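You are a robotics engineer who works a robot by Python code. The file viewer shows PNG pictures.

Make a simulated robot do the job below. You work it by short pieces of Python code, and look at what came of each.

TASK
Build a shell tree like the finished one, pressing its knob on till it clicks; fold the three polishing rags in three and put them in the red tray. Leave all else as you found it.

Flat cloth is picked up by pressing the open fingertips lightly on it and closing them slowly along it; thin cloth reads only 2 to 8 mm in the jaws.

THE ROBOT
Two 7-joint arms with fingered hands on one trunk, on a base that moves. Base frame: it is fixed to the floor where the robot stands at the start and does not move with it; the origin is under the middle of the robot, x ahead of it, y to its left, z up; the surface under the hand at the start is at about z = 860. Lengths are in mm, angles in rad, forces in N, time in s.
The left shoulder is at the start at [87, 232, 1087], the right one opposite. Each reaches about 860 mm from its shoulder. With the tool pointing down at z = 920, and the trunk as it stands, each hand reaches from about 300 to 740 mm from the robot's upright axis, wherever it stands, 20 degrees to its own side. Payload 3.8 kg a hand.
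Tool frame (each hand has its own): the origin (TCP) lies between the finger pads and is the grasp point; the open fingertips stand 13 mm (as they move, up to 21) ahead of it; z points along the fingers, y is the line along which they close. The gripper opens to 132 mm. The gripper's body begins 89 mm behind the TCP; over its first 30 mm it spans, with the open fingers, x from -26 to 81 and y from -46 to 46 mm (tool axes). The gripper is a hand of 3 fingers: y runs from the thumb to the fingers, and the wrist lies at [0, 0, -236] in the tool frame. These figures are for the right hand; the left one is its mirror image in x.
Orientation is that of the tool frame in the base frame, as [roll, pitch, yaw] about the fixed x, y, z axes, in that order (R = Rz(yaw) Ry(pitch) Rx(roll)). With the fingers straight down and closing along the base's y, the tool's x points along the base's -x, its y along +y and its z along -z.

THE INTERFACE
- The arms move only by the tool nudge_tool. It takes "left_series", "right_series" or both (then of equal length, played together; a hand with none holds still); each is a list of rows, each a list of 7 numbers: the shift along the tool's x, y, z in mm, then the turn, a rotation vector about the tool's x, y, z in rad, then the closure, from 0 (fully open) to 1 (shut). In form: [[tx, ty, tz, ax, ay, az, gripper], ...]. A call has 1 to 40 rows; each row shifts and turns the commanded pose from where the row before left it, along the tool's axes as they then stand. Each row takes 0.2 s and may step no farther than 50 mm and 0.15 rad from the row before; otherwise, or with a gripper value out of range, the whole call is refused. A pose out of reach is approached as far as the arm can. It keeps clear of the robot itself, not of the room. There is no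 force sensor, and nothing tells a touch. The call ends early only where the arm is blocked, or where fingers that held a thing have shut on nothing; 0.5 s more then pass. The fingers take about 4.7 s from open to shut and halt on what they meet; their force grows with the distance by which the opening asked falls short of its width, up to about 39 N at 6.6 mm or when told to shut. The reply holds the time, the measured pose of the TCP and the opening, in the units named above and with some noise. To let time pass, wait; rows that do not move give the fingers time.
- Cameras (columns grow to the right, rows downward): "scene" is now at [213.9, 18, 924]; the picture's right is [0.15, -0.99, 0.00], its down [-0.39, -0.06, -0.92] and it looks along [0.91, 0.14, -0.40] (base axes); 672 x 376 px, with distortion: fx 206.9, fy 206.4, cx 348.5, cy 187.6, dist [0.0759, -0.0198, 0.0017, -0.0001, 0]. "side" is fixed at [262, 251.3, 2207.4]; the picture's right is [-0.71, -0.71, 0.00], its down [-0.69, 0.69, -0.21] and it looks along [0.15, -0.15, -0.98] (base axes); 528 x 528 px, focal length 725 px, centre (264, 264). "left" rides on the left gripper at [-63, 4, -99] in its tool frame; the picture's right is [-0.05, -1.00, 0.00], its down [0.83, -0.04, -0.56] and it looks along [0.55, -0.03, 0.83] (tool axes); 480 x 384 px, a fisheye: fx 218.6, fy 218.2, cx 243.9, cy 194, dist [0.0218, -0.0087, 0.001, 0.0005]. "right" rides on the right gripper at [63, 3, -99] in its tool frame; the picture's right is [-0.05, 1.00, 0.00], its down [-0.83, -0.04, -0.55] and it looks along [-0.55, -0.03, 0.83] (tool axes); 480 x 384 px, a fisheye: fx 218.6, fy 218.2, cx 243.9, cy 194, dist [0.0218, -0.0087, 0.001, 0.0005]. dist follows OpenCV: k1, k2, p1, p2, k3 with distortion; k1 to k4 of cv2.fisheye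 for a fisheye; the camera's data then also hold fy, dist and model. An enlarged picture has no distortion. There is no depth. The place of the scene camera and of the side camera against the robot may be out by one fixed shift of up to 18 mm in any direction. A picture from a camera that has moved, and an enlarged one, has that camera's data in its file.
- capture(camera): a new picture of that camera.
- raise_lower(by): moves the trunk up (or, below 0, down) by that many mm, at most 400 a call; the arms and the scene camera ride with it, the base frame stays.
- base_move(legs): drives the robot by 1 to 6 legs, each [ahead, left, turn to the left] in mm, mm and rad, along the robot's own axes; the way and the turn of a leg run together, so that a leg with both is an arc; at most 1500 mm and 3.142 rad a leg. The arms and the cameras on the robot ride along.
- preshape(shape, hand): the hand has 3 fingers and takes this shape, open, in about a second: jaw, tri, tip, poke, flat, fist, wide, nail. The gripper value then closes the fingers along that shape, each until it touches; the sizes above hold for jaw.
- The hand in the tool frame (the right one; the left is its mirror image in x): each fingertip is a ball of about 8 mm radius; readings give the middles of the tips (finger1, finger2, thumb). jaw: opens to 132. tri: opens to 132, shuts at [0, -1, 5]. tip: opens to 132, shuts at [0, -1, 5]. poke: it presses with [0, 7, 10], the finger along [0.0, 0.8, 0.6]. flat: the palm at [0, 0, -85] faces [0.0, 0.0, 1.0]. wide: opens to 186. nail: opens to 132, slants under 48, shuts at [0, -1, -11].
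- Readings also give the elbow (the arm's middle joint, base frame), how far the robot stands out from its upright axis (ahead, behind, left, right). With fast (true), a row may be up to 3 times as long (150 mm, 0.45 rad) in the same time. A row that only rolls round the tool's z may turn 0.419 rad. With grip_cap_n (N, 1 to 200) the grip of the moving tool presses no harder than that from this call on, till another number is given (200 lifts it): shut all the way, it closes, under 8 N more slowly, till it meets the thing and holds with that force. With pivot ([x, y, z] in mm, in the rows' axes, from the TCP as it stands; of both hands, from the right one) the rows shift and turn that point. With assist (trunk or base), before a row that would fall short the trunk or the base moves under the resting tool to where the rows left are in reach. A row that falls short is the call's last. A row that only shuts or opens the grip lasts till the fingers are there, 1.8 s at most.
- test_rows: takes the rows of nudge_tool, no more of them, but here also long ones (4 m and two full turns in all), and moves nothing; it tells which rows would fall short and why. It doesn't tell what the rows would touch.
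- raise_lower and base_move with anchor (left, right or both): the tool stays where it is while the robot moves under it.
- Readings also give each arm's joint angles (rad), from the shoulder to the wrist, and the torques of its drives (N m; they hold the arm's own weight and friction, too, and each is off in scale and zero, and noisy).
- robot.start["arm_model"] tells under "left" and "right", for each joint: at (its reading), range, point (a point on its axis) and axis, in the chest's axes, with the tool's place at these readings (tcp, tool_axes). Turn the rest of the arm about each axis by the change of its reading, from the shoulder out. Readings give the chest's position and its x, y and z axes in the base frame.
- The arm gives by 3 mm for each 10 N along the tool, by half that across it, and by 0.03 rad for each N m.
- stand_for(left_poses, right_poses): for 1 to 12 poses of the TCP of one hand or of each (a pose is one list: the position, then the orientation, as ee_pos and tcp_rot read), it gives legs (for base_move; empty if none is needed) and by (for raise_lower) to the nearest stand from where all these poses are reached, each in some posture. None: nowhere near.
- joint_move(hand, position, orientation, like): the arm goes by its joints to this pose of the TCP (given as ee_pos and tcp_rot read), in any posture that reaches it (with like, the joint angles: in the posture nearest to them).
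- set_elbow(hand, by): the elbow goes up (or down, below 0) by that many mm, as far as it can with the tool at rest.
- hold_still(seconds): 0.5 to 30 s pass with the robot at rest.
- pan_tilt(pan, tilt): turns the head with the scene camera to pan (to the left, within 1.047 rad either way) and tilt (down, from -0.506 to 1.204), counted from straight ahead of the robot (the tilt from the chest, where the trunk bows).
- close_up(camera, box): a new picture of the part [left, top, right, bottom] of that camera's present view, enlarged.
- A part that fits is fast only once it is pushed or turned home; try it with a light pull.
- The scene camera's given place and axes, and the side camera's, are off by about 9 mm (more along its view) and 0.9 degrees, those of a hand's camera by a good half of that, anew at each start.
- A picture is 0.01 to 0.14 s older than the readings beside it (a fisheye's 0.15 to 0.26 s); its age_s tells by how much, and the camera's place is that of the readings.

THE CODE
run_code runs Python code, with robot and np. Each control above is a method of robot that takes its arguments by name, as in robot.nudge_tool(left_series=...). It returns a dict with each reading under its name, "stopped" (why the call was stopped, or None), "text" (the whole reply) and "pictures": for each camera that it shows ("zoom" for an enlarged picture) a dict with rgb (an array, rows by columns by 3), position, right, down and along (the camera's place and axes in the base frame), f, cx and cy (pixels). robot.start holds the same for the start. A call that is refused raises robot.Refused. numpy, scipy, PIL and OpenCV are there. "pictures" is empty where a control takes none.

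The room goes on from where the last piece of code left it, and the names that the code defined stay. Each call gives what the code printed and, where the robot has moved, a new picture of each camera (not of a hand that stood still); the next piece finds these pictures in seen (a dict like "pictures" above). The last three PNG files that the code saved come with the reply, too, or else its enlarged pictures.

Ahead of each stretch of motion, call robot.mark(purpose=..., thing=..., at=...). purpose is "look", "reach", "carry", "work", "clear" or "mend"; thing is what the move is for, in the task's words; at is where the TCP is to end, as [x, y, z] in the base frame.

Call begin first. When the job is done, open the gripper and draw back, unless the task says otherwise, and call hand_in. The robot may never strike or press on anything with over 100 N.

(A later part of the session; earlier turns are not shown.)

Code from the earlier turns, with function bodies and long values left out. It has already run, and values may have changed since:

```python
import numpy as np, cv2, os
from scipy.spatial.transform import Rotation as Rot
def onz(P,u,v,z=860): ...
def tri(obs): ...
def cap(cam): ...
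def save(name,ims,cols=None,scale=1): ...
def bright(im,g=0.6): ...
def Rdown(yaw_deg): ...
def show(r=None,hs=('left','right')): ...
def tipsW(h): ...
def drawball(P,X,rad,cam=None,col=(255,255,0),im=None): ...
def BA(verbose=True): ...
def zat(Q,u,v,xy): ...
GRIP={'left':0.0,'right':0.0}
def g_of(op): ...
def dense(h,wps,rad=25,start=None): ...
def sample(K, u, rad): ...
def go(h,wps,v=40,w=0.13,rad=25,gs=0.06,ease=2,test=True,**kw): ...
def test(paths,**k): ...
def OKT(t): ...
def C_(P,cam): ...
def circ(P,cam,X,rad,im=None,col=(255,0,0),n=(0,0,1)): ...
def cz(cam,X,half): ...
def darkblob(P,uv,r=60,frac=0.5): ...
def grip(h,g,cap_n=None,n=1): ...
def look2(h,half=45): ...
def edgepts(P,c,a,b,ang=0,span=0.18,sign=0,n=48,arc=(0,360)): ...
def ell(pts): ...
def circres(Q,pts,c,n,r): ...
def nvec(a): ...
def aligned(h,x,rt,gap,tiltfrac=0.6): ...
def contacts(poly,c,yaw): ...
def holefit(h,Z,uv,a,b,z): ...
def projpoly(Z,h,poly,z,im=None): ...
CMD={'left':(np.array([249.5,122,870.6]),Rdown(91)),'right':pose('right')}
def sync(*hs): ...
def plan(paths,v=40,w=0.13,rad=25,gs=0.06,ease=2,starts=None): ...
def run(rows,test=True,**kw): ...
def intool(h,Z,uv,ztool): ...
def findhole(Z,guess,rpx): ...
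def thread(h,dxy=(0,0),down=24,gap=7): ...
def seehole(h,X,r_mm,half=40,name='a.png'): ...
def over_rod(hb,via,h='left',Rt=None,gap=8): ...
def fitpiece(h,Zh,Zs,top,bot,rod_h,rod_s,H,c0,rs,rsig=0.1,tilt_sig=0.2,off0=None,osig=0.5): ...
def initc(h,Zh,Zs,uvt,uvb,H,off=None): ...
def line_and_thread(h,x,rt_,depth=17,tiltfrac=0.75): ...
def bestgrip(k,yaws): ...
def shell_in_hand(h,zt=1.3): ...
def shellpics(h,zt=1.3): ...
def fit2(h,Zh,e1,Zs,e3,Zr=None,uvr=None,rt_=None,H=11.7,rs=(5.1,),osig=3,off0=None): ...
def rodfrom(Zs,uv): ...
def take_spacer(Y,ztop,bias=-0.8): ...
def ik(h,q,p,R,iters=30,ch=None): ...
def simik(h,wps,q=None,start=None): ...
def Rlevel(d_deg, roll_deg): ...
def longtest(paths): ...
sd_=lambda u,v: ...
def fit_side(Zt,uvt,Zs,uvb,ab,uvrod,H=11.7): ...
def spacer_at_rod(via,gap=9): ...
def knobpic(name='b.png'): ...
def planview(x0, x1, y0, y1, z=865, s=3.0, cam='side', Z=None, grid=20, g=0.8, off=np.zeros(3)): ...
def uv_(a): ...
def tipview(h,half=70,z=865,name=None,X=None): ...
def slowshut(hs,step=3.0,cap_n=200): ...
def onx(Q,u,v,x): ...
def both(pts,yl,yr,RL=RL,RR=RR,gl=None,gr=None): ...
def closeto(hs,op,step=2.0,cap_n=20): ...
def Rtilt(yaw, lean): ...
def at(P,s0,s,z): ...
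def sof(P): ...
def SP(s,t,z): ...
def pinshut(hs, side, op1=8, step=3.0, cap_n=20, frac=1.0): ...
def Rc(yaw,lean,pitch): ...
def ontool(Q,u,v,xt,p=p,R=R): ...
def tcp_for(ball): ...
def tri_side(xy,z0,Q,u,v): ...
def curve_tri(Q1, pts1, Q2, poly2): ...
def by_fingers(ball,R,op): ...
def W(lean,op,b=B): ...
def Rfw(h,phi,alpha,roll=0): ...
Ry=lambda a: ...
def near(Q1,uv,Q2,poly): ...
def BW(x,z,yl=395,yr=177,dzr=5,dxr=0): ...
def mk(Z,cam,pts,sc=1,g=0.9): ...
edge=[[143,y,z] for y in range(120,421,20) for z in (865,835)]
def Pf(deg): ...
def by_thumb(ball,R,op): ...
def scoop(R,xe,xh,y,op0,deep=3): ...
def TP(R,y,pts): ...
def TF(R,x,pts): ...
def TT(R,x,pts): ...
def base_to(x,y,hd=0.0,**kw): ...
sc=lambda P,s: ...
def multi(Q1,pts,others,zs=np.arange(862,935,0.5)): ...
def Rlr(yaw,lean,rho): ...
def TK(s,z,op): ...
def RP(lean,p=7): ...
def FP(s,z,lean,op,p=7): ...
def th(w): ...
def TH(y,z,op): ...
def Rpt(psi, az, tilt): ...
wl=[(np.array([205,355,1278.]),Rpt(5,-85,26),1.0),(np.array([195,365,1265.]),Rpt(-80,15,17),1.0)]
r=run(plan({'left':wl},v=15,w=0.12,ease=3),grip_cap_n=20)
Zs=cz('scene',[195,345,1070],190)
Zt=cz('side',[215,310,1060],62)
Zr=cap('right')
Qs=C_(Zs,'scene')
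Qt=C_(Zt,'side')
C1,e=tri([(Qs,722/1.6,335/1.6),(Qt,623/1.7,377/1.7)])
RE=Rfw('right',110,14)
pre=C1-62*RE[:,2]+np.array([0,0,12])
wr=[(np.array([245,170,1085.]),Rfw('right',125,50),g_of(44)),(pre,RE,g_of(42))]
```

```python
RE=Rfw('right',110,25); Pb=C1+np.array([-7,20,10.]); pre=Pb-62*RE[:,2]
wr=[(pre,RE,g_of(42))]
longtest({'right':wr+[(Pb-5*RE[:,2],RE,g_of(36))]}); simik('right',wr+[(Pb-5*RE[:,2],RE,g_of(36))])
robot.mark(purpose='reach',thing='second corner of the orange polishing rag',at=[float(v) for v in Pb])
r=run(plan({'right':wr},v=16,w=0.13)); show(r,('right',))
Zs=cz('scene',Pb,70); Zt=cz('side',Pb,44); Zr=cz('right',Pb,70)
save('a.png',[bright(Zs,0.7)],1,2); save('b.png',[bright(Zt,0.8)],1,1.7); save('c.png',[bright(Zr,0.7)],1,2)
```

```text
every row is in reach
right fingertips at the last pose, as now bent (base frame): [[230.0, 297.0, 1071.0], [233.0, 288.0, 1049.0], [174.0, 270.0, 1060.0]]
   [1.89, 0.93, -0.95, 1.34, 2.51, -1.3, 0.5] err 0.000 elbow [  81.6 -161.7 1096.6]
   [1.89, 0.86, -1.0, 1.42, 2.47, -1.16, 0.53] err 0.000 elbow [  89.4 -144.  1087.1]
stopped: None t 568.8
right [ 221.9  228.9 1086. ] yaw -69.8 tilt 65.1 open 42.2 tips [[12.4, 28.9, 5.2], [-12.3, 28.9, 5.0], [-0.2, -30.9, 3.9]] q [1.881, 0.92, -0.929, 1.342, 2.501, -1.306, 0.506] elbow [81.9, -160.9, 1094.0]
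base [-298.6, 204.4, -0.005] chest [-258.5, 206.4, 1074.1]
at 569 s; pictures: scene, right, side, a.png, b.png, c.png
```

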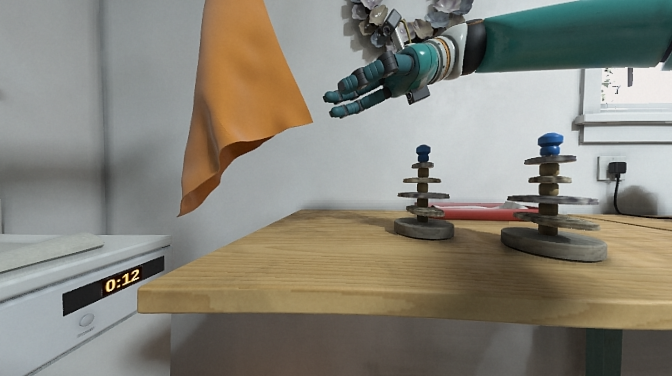

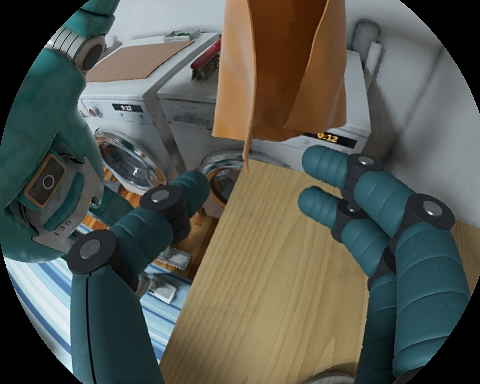

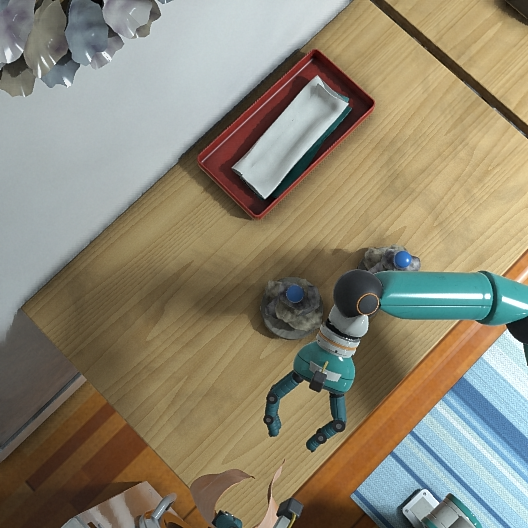

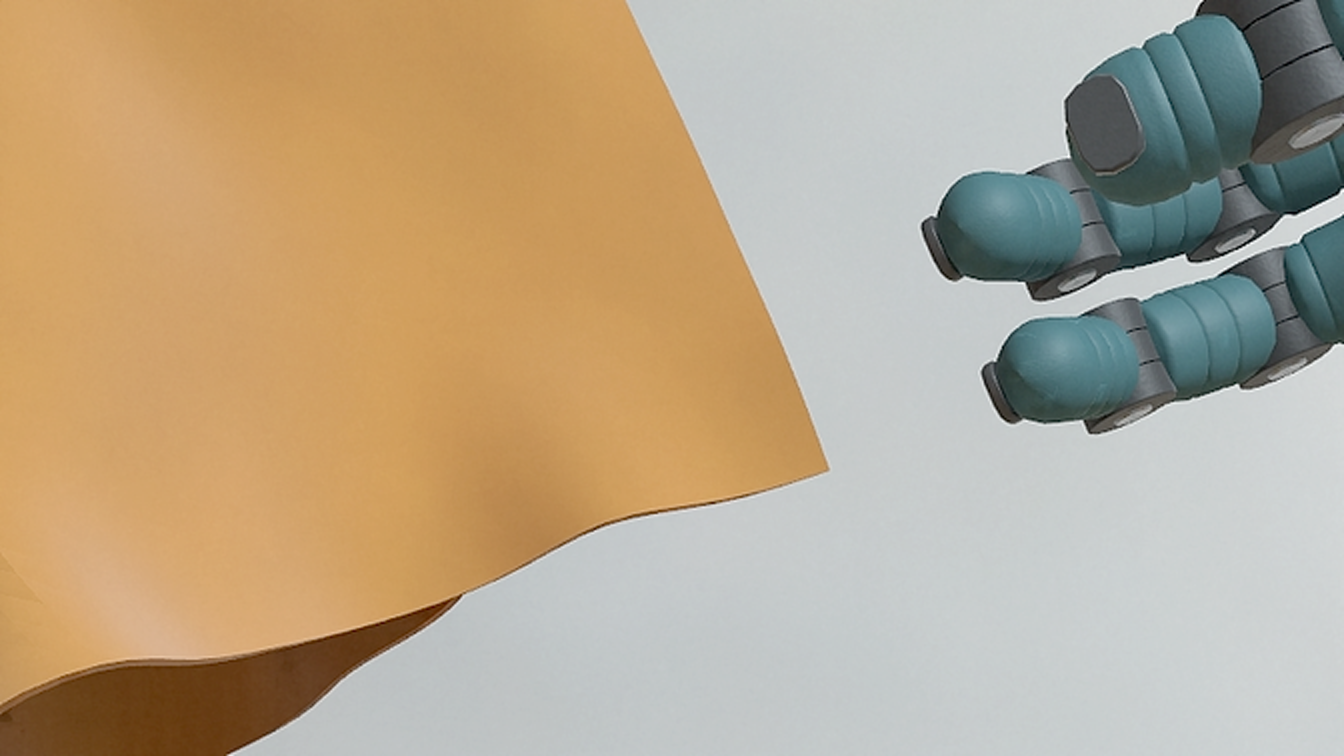

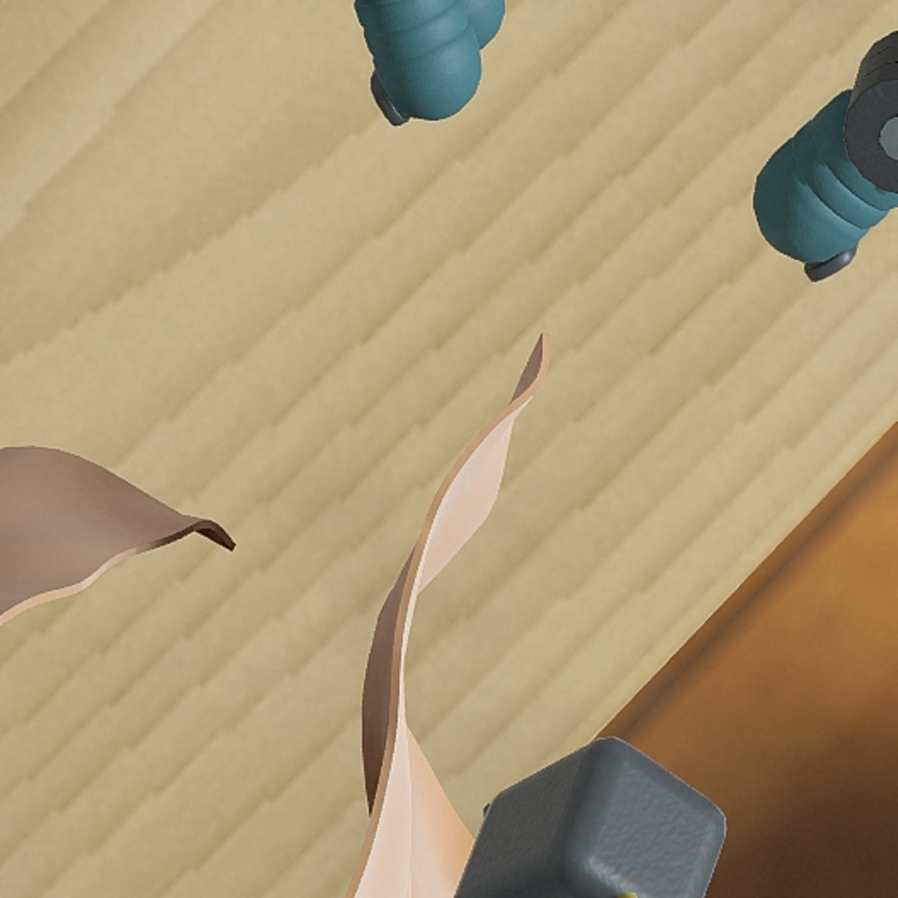

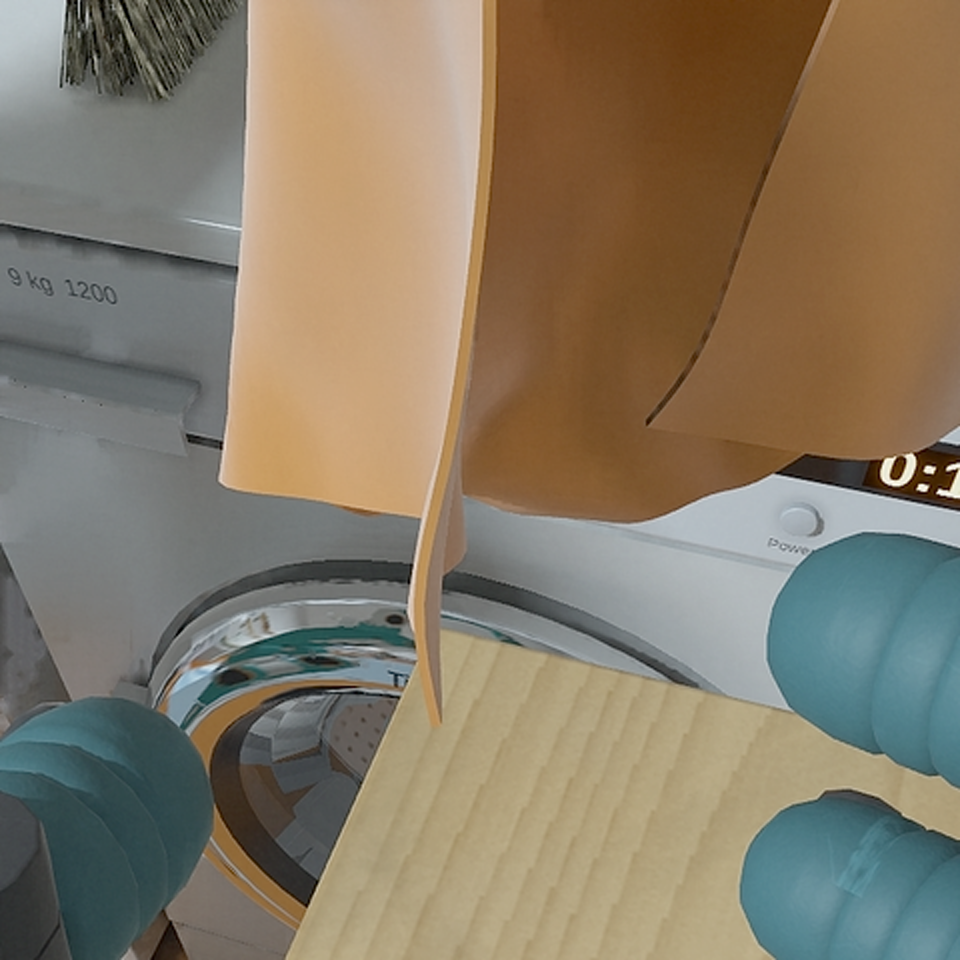

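```python
Qs=C_(Zs,'scene'); Qt=C_(Zt,'side'); Qr=C_(Zr,'right')
C1,e=tri([(Qs,829/2,470/2),(Qt,544/1.7,334/1.7),(Qr,437/2,724/2)]); print(C1,e,tri([(Qs,829/2,470/2),(Qr,437/2,724/2)]))
Pb=C1+np.array([-6.5,20,10.5]); PE=Pb-4*RE[:,2]
r=go('right',[(PE,RE,g_of(26))],v=11,gs=0.03)
rows={'right':[[0,0,0,0,0,0,float(g)] for g in np.linspace(GRIP['right'],1,6)[1:]]+[[0,0,0,0,0,0,1.0]]}
r=run(rows,test=False,grip_cap_n=20); show(r,('right',))
Zs=cz('scene',Pb,55); Zr=cz('right',Pb,70)
save('a.png',[bright(Zs,0.7)],1,1.6); save('c.png',[bright(Zr,0.7)],1,1.7)
```

```text
[ 205.3  260.6 1047.2] [0.8, 0.7, 1.0] (array([ 206. ,  260.7, 1047.4]), [0.8, 0.8])
stopped: None t 574.0
right [ 199.7  277.7 1060.2] yaw -69.6 tilt 65.1 open 0.0 tips [[11.9, 2.9, 6.2], [-11.7, 1.9, 5.4], [-0.6, -4.9, 4.6]] q [1.855, 0.855, -0.951, 1.445, 2.433, -1.164, 0.56] elbow [89.0, -145.0, 1079.0]
base [-298.6, 204.4, -0.005] chest [-258.5, 206.4, 1074.1]
at 574 s; pictures: scene, right, side, a.png, c.png
```

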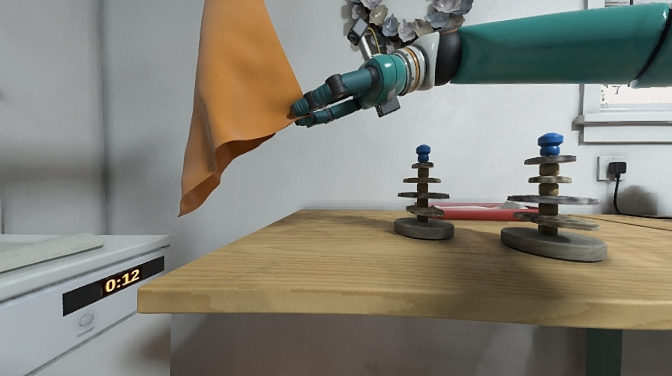

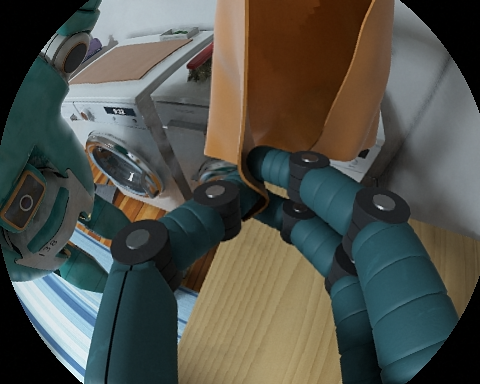

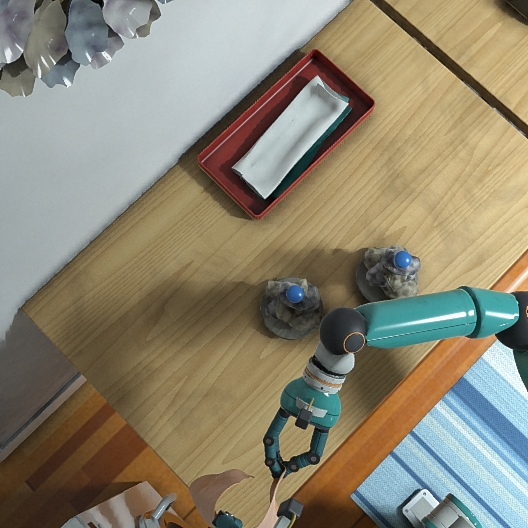

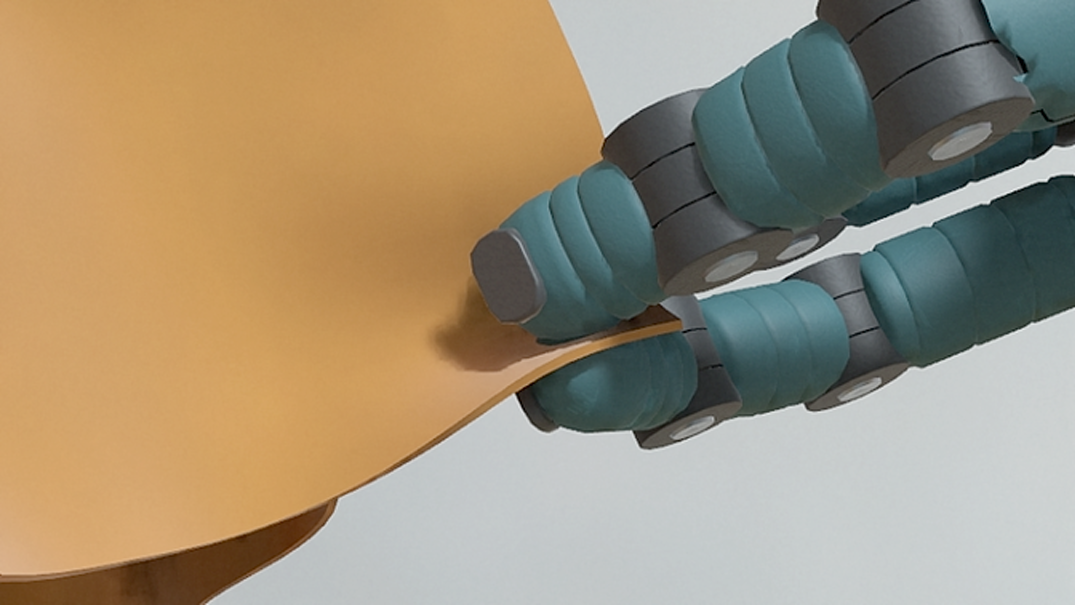

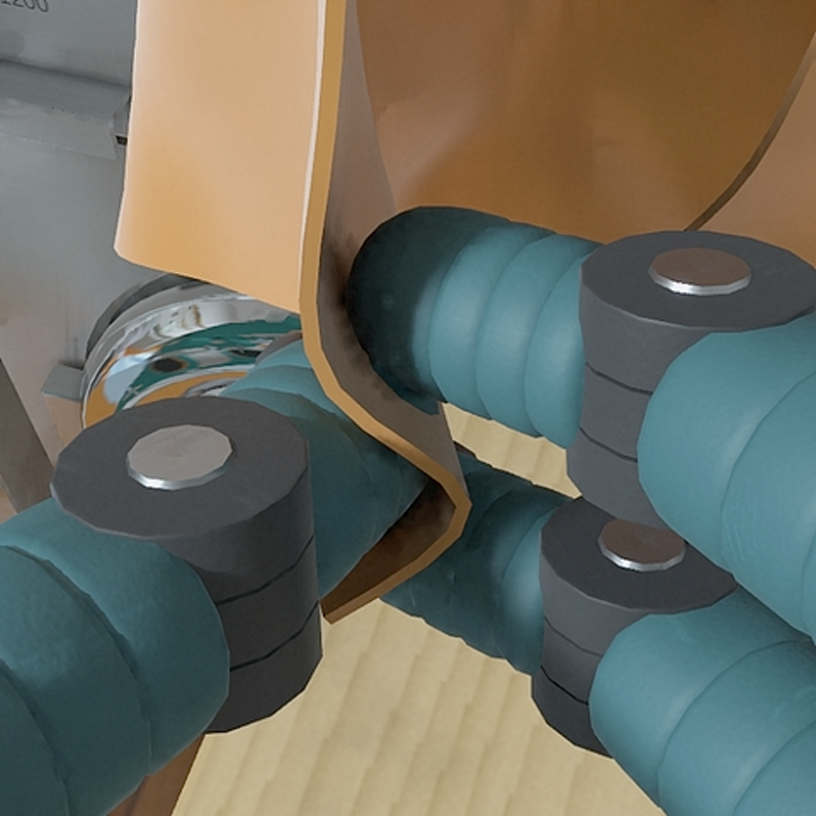

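```python
robot.mark(purpose='work',thing='orange polishing rag: spread it between the hands',at=[122,198,1128])
RLo=Rpt(-45,-90,32); RRh=Rdown(-90)
paths={'left':[(np.array([124,416,1130.]),RLo,1.0)],'right':[(np.array([124,198,1128.]),RRh,1.0)]}
longtest(paths); simik('right',paths['right']); simik('left',paths['left'])
r=run(plan(paths,v=11,w=0.085),grip_cap_n=20); show(r)
Zs=cz('scene',[124,305,1000],188); save('a.png',[bright(Zs,0.7)],1,1.6)
```

```text
every row is in reach
left fingertips at the last pose, as now bent (base frame): [[134.0, 408.0, 1130.0], [117.0, 423.0, 1121.0], [123.0, 414.0, 1129.0]]
right fingertips at the last pose, as now bent (base frame): [[127.0, 210.0, 1122.0], [126.0, 186.0, 1123.0], [119.0, 198.0, 1124.0]]
   [2.63, 0.81, -1.38, 1.53, 2.2, -1.78, 1.35] err 0.000 elbow [  38.3  -77.6 1285.9]
   [2.64, 1.68, -1.63, 1.83, -0.67, 1.5, -1.56] err 0.000 elbow [ -97.4  710.8 1222.2]
stopped: None t 577.9
left [ 122.9  415.8 1130.1] yaw -40.1 tilt 32.1 open 0.0 tips [[-12.3, 4.2, 4.2], [12.3, 2.4, 2.5], [-0.3, -0.9, 0.4]] q [2.543, 1.679, -1.504, 1.829, -0.679, 1.518, -1.531] elbow [-93.1, 712.0, 1215.0]
right [ 123.3  198.1 1128.5] yaw -90.0 tilt 0.0 open 0.0 tips [[11.8, 4.4, 5.5], [-12.3, 1.8, 5.6], [0.2, -3.9, 4.8]] q [2.611, 0.812, -1.349, 1.525, 2.183, -1.796, 1.365] elbow [41.0, -77.0, 1282.0]
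base [-298.5, 204.4, -0.005] chest [-258.1, 206.3, 1073.3]
at 578 s; pictures: scene, right, left, side, a.png
```

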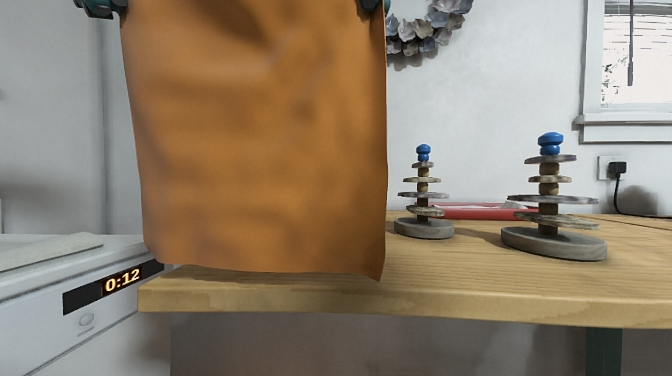

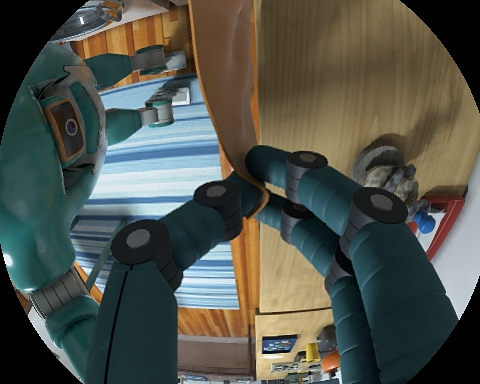

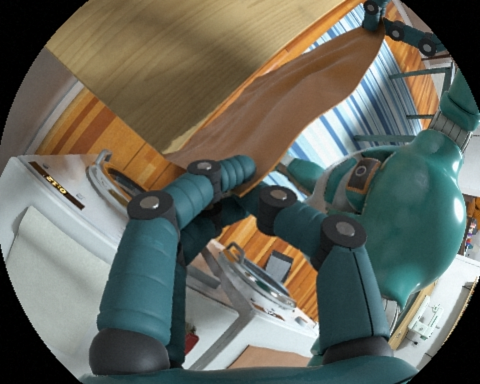

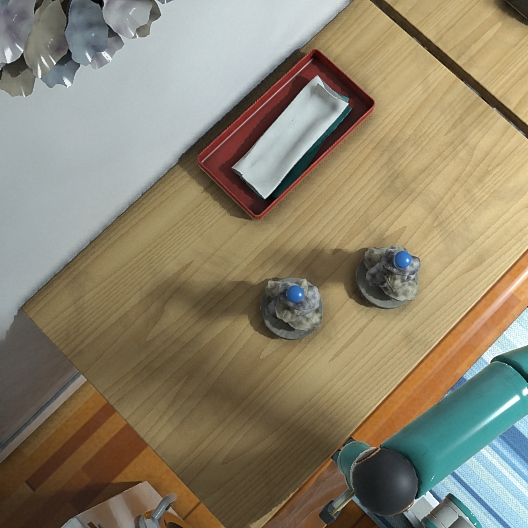

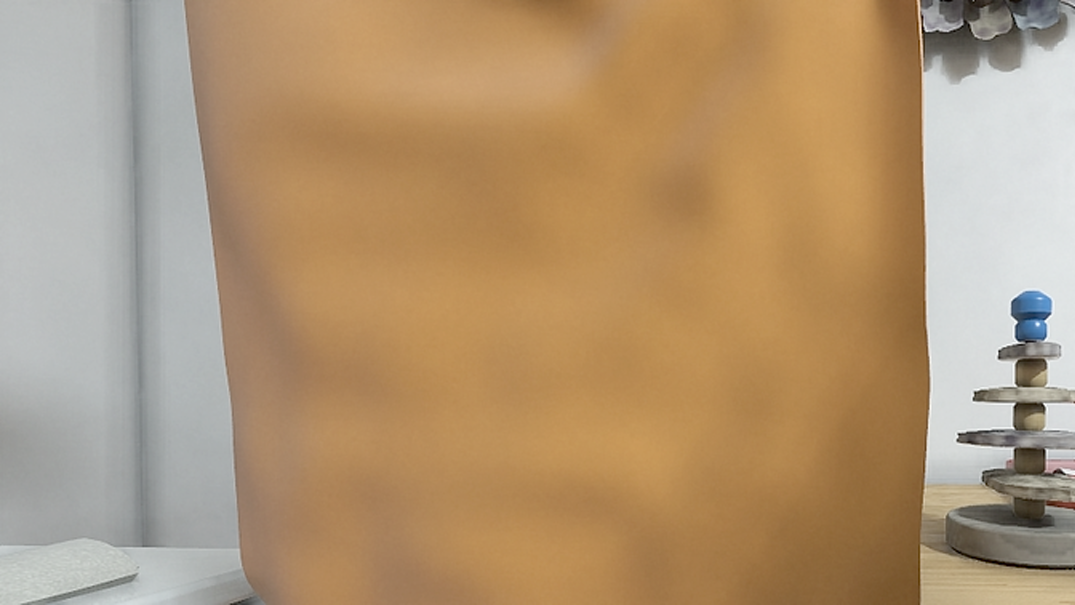

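```python
robot.mark(purpose='work',thing='orange polishing rag: lay it flat on the table',at=[312,198,941])
def BO(x,z): return np.array([x,416,z],float),np.array([x,198,z+3],float)
pts=[BO(100,1105),BO(108,1062),BO(215,988),BO(312,938)]
paths={'left':[(p[0],RLo,1.0) for p in pts],'right':[(p[1],RRh,1.0) for p in pts]}
longtest(paths); simik('right',paths['right']); simik('left',paths['left'])
r=run(plan(paths,v=16,rad=30),grip_cap_n=20); show(r)
S=cap('scene'); Q=C_(S,'scene')
save('a.png',[mk(S,'scene',edge,2.5,0.7)]); save('b.png',[planview(80,400,140,480,z=865,s=2.8,g=0.65)])
```

```text
every row is in reach
left fingertips at the last pose, as now bent (base frame): [[323.0, 408.0, 938.0], [305.0, 423.0, 930.0], [311.0, 414.0, 937.0]]
right fingertips at the last pose, as now bent (base frame): [[316.0, 210.0, 936.0], [314.0, 186.0, 936.0], [308.0, 198.0, 938.0]]
   [2.59, 0.84, -1.33, 1.66, 2.19, -1.74, 1.45] err 0.000 elbow [  42.3  -87.7 1277.2]
   [2.52, 0.85, -1.36, 1.74, 2.13, -1.66, 1.47] err 0.000 elbow [  53.2  -93.  1259. ]
   [2.37, 0.74, -1.47, 1.45, 1.96, -1.6, 1.21] err 0.000 elbow [  83.4  -69.9 1208.9]
   [2.27, 0.54, -1.53, 0.95, 1.88, -1.58, 0.88] err 0.000 elbow [ 100.8  -13.3 1164.1]
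   [2.53, 1.76, -1.51, 1.97, -0.69, 1.46, -1.52] err 0.000 elbow [-113.3  724.6 1203.8]
   [2.46, 1.78, -1.57, 2.03, -0.74, 1.35, -1.57] err 0.000 elbow [-115.4  728.5 1195.3]
   [2.28, 1.54, -1.68, 1.72, -0.78, 1.22, -1.81] err 0.000 elbow [ -41.5  695.1 1188.9]
   [2.14, 1.25, -1.68, 1.27, -0.73, 1.25, -2.04] err 0.000 elbow [  31.   641.  1161.4]
   left measured - commanded [-0.4 -1.7 -0.2] ang 0.002
stopped: None t 583.1
left [311.6 414.3 937.8] yaw -40.3 tilt 32.1 open 0.0 tips [[-12.3, 4.2, 4.2], [12.3, 2.4, 2.5], [-0.3, -0.9, 0.4]] q [2.136, 1.255, -1.676, 1.271, -0.73, 1.25, -2.033] elbow [30.8, 641.0, 1160.9]
right [311.5 198.4 940.7] yaw -89.9 tilt 0.3 open 0.0 tips [[11.8, 4.4, 5.5], [-12.3, 1.8, 5.6], [0.2, -3.9, 4.8]] q [2.262, 0.539, -1.508, 0.953, 1.864, -1.595, 0.885] elbow [101.2, -13.0, 1162.1]
base [-298.6, 204.4, -0.005] chest [-258.2, 206.3, 1073.0]
at 584 s; pictures: scene, right, left, side, a.png, b.png
```

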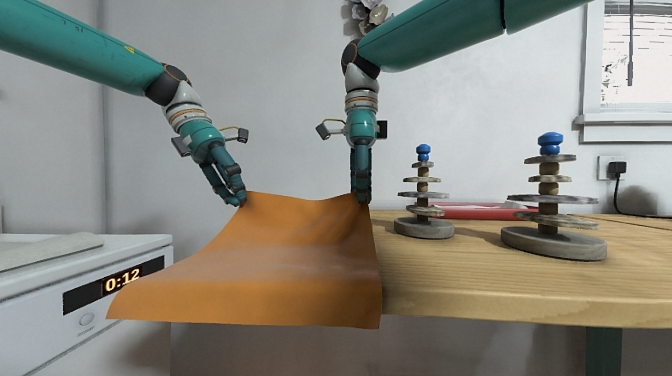

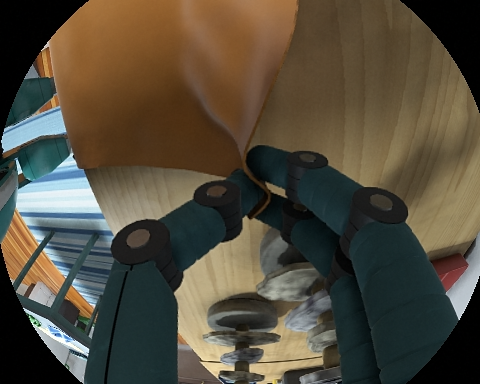

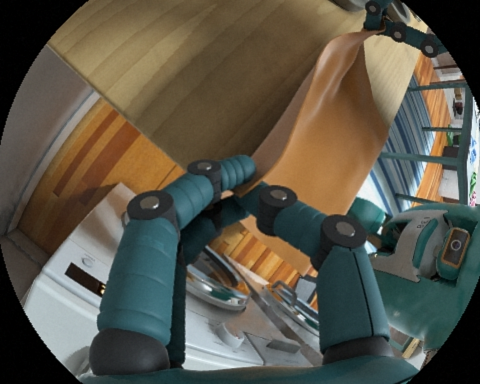

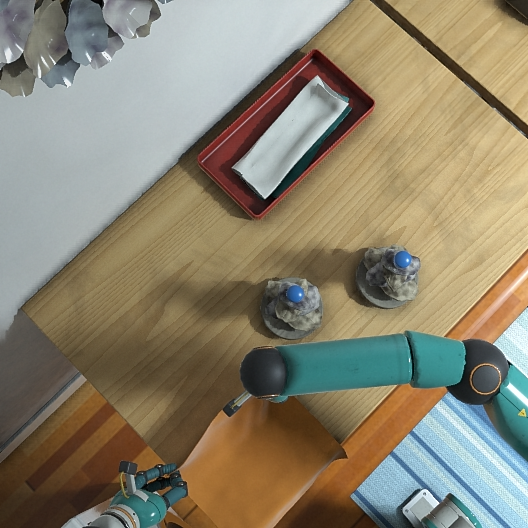

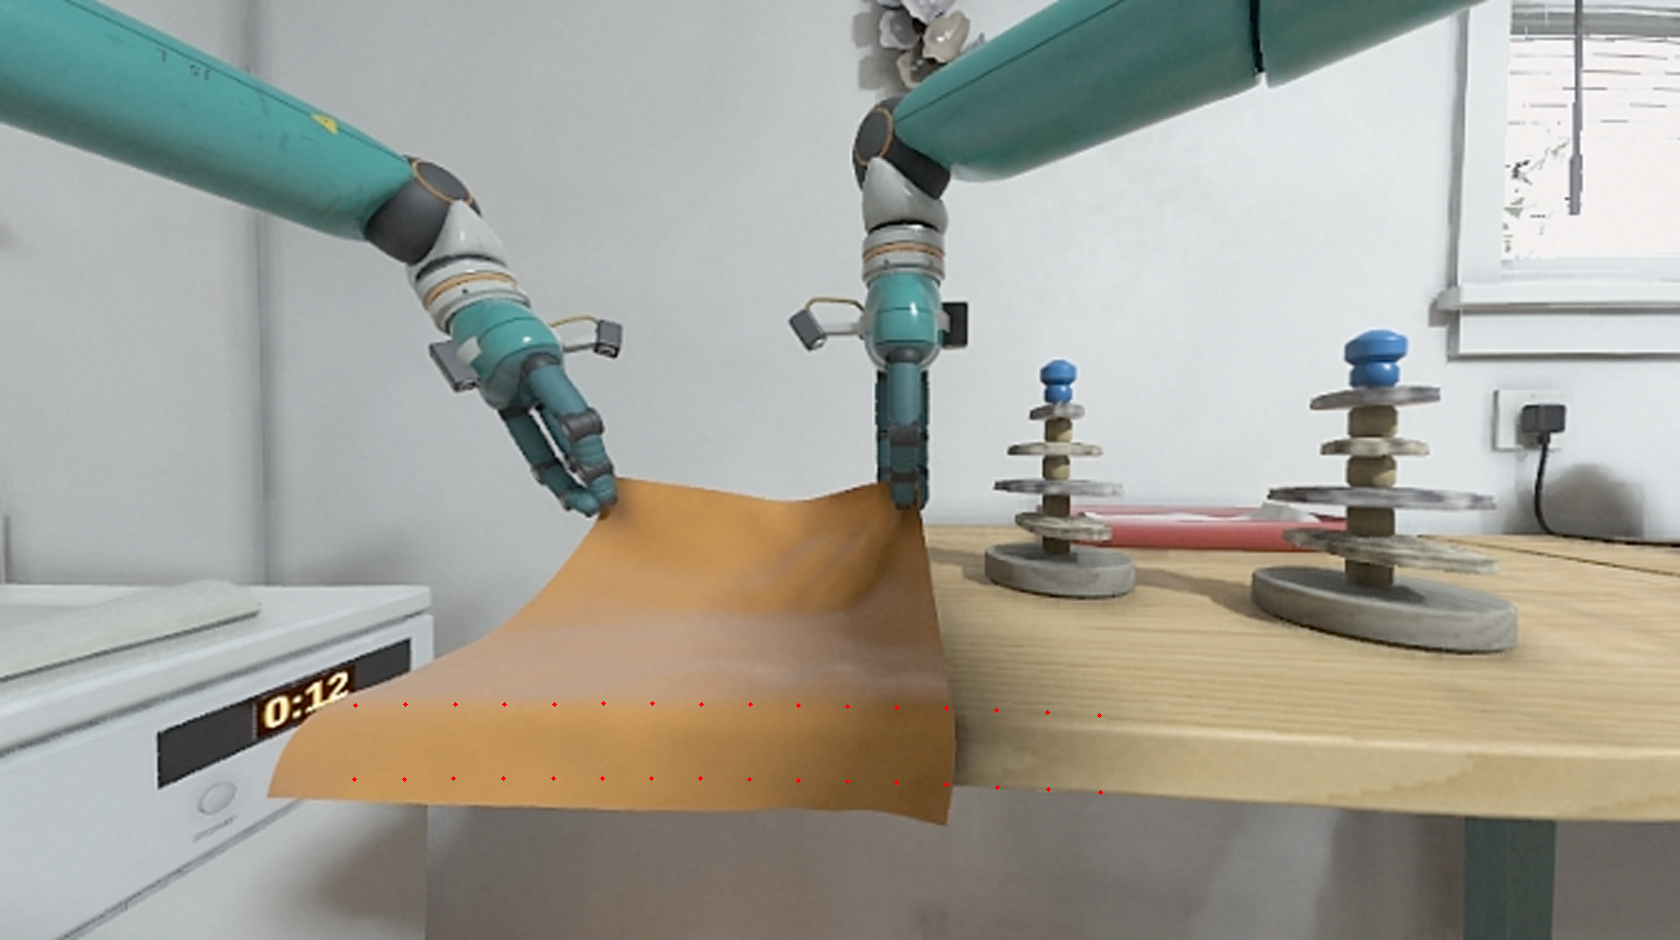

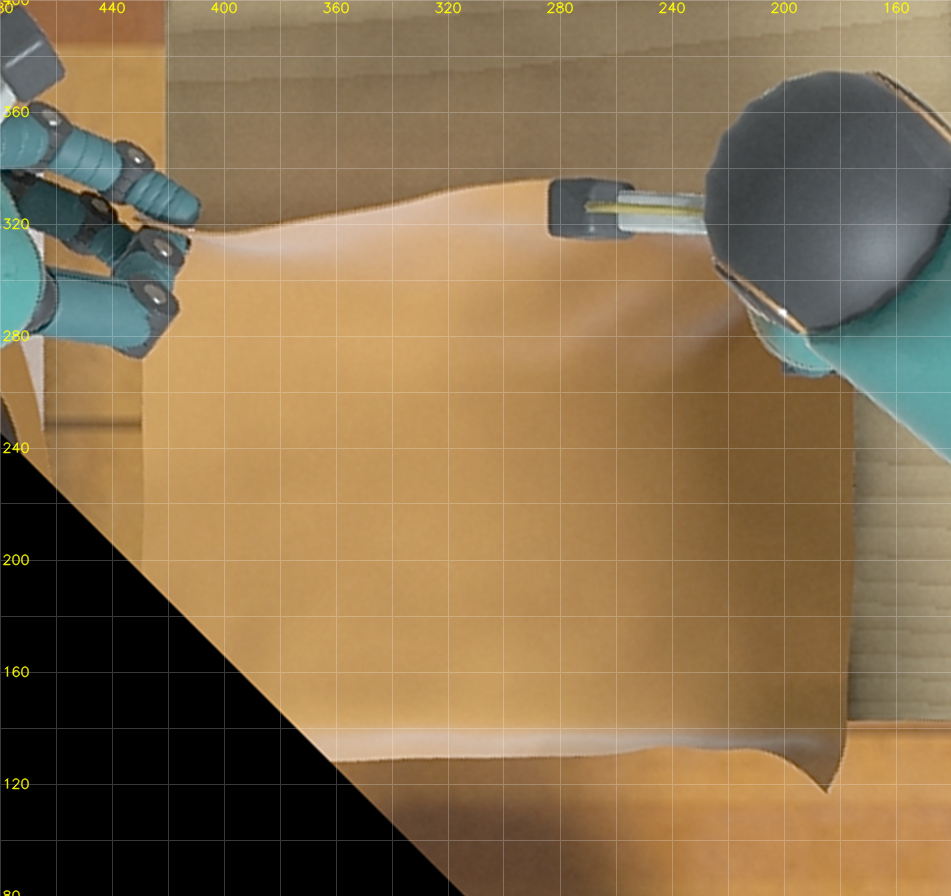

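```python
paths={'left':[(np.array([329,422,933.]),RLo,1.0)],'right':[(np.array([330,201,937.]),RRh,1.0)]}
r=run(plan(paths,v=8),grip_cap_n=20)
Zs=cz('scene',[140,305,880],175)
save('a.png',[mk(Zs,'scene',edge,2.5,0.7)]); save('b.png',[planview(80,400,140,480,z=865,s=2.8,g=0.65),planview(80,400,140,480,z=862,s=2.8,cam='left',Z=cap('left'),g=0.65)],2)
```

```text
at 585 s; pictures: scene, right, left, side, a.png, b.png
```

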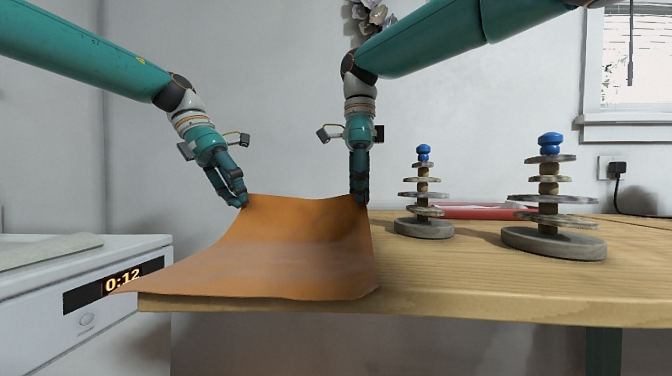

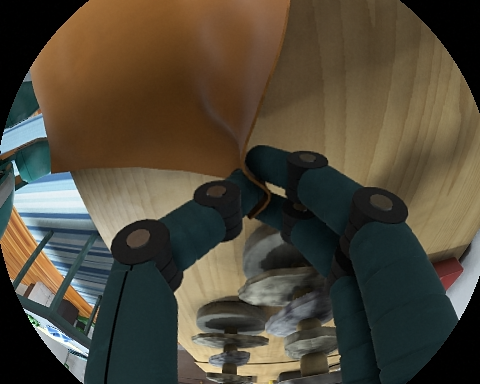

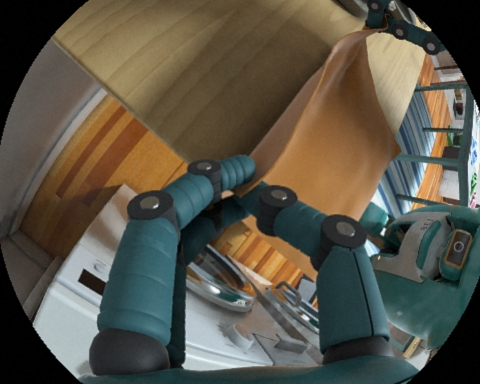

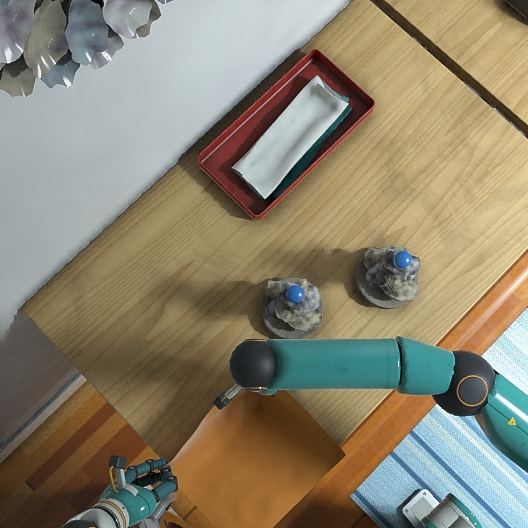

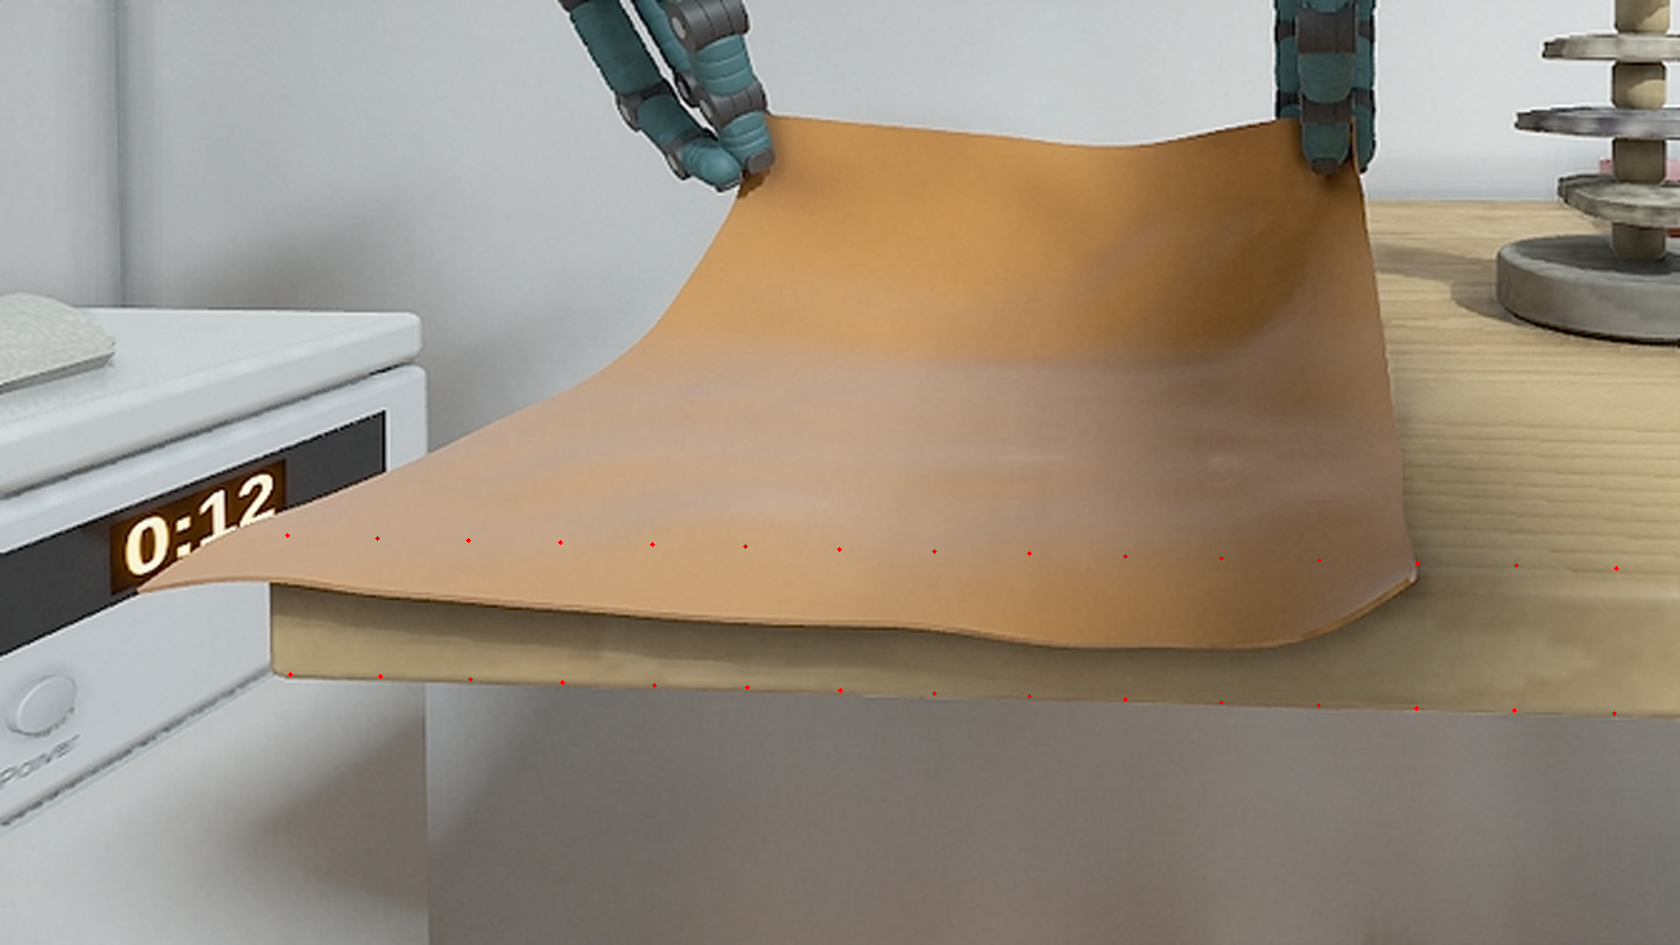

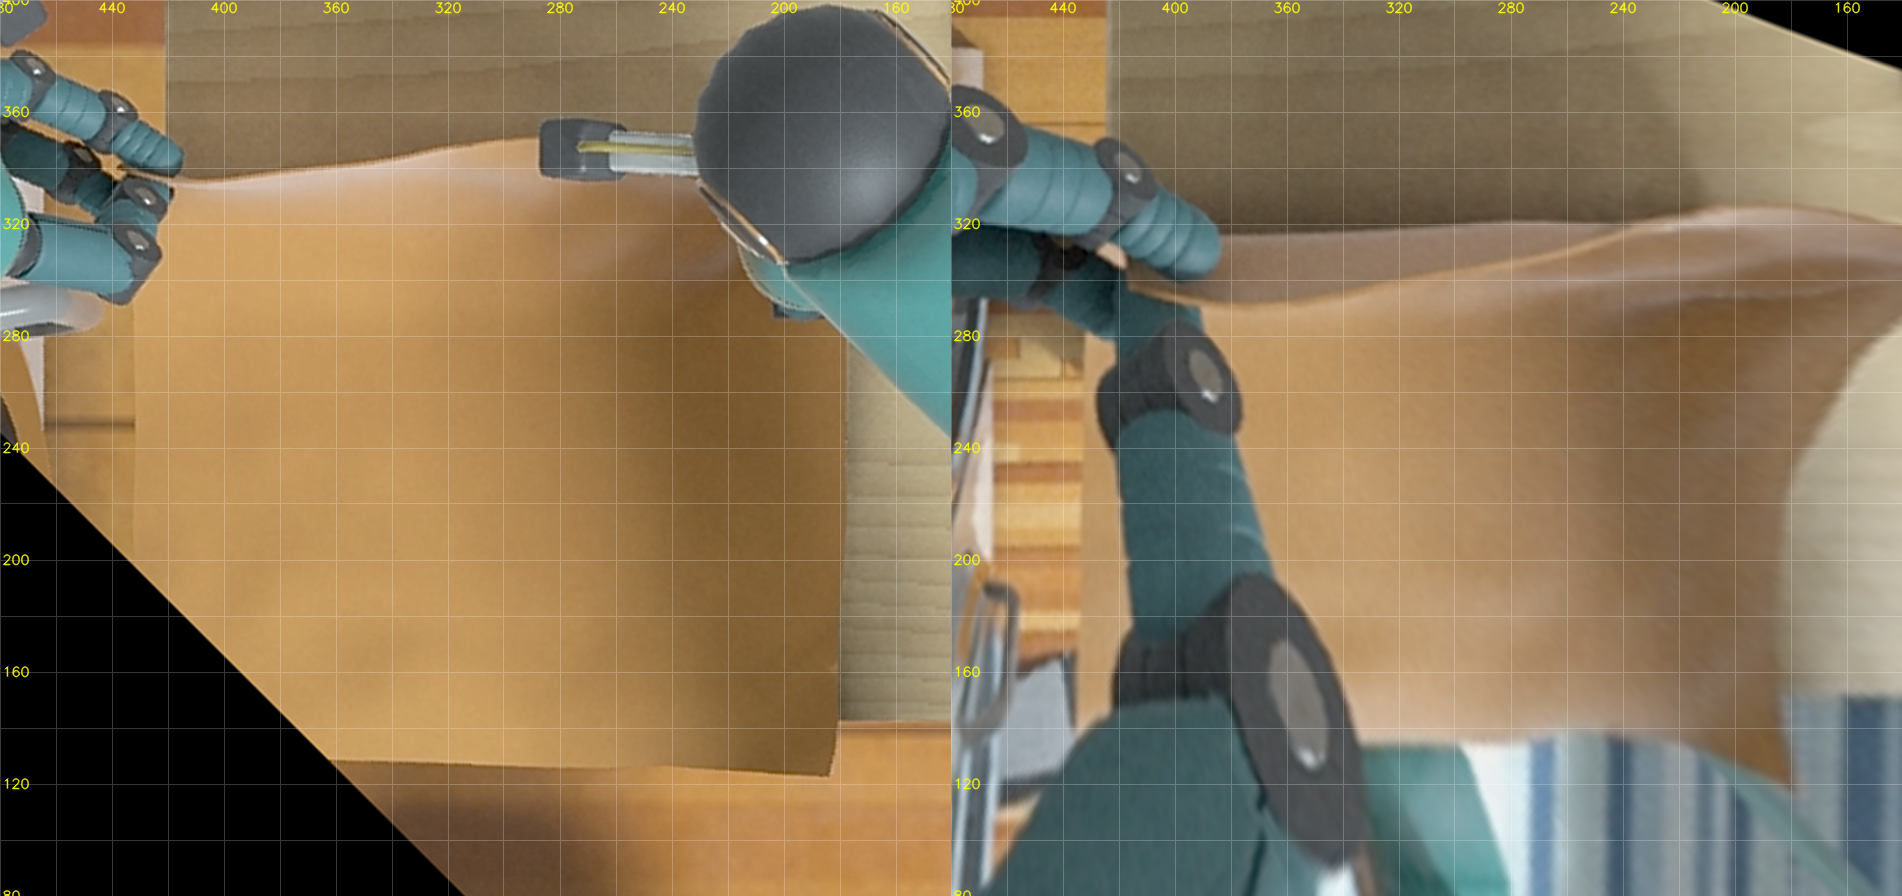

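```python
robot.mark(purpose='work',thing='orange polishing rag: fold the first third over',at=[247,201,892])
arcL=[(305,933,6),(280,922,14),(263,907,21),(252,893,25)]
arcR=[(302,936,6),(276,924,14),(258,908,21),(246,892,25)]
paths={'left':[(np.array([x,422,z],float),Pf(p)@RLo,1.0) for x,z,p in arcL],'right':[(np.array([x,200,z],float),Pf(p)@RRh,1.0) for x,z,p in arcR]}
longtest(paths); simik('left',paths['left'])
r=run(plan(paths,v=10,w=0.06,rad=10),grip_cap_n=20); show(r)
Zs=cz('scene',[240,305,885],150)
save('a.png',[bright(Zs,0.7)],1,2); save('b.png',[planview(100,360,140,480,z=875,s=3.2,g=0.65)])
```

```text
every row is in reach
left fingertips at the last pose, as now bent (base frame): [[262.0, 414.0, 897.0], [250.0, 428.0, 883.0], [252.0, 419.0, 892.0]]
right fingertips at the last pose, as now bent (base frame): [[252.0, 212.0, 889.0], [251.0, 188.0, 888.0], [244.0, 200.0, 887.0]]
   [2.13, 1.35, -1.67, 1.42, -0.79, 1.12, -2.03] err 0.000 elbow [  10.   663.3 1162.1]
   [2.12, 1.49, -1.69, 1.69, -0.9, 0.91, -1.99] err 0.000 elbow [ -25.4  692.8 1164. ]
   [2.1, 1.58, -1.72, 1.87, -1.03, 0.72, -1.95] err 0.000 elbow [ -50.5  710.  1161.8]
   [2.08, 1.63, -1.75, 1.97, -1.14, 0.6, -1.91] err 0.000 elbow [ -63.3  718.  1159. ]
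   left measured - commanded [-0.1 -1.5  0.2] ang 0.006
stopped: None t 588.5
left [251.9 420.5 893.2] yaw -51.3 tilt 40.1 open 0.0 tips [[-11.4, 2.7, 3.6], [12.3, 2.4, 2.5], [-0.3, -0.9, 0.4]] q [2.08, 1.623, -1.766, 1.97, -1.134, 0.586, -1.92] elbow [-63.0, 717.0, 1162.0]
right [245.8 200.7 892.9] yaw -90.0 tilt 25.1 open 0.0 tips [[11.7, 3.7, 6.0], [-12.3, 1.8, 5.6], [0.2, -3.9, 4.8]] q [2.3, 0.764, -1.667, 1.829, 1.388, -1.255, 1.614] elbow [88.9, -82.1, 1188.0]
base [-298.6, 204.4, -0.005] chest [-258.7, 206.2, 1075.2]
at 588 s; pictures: scene, right, left, side, a.png, b.png
```

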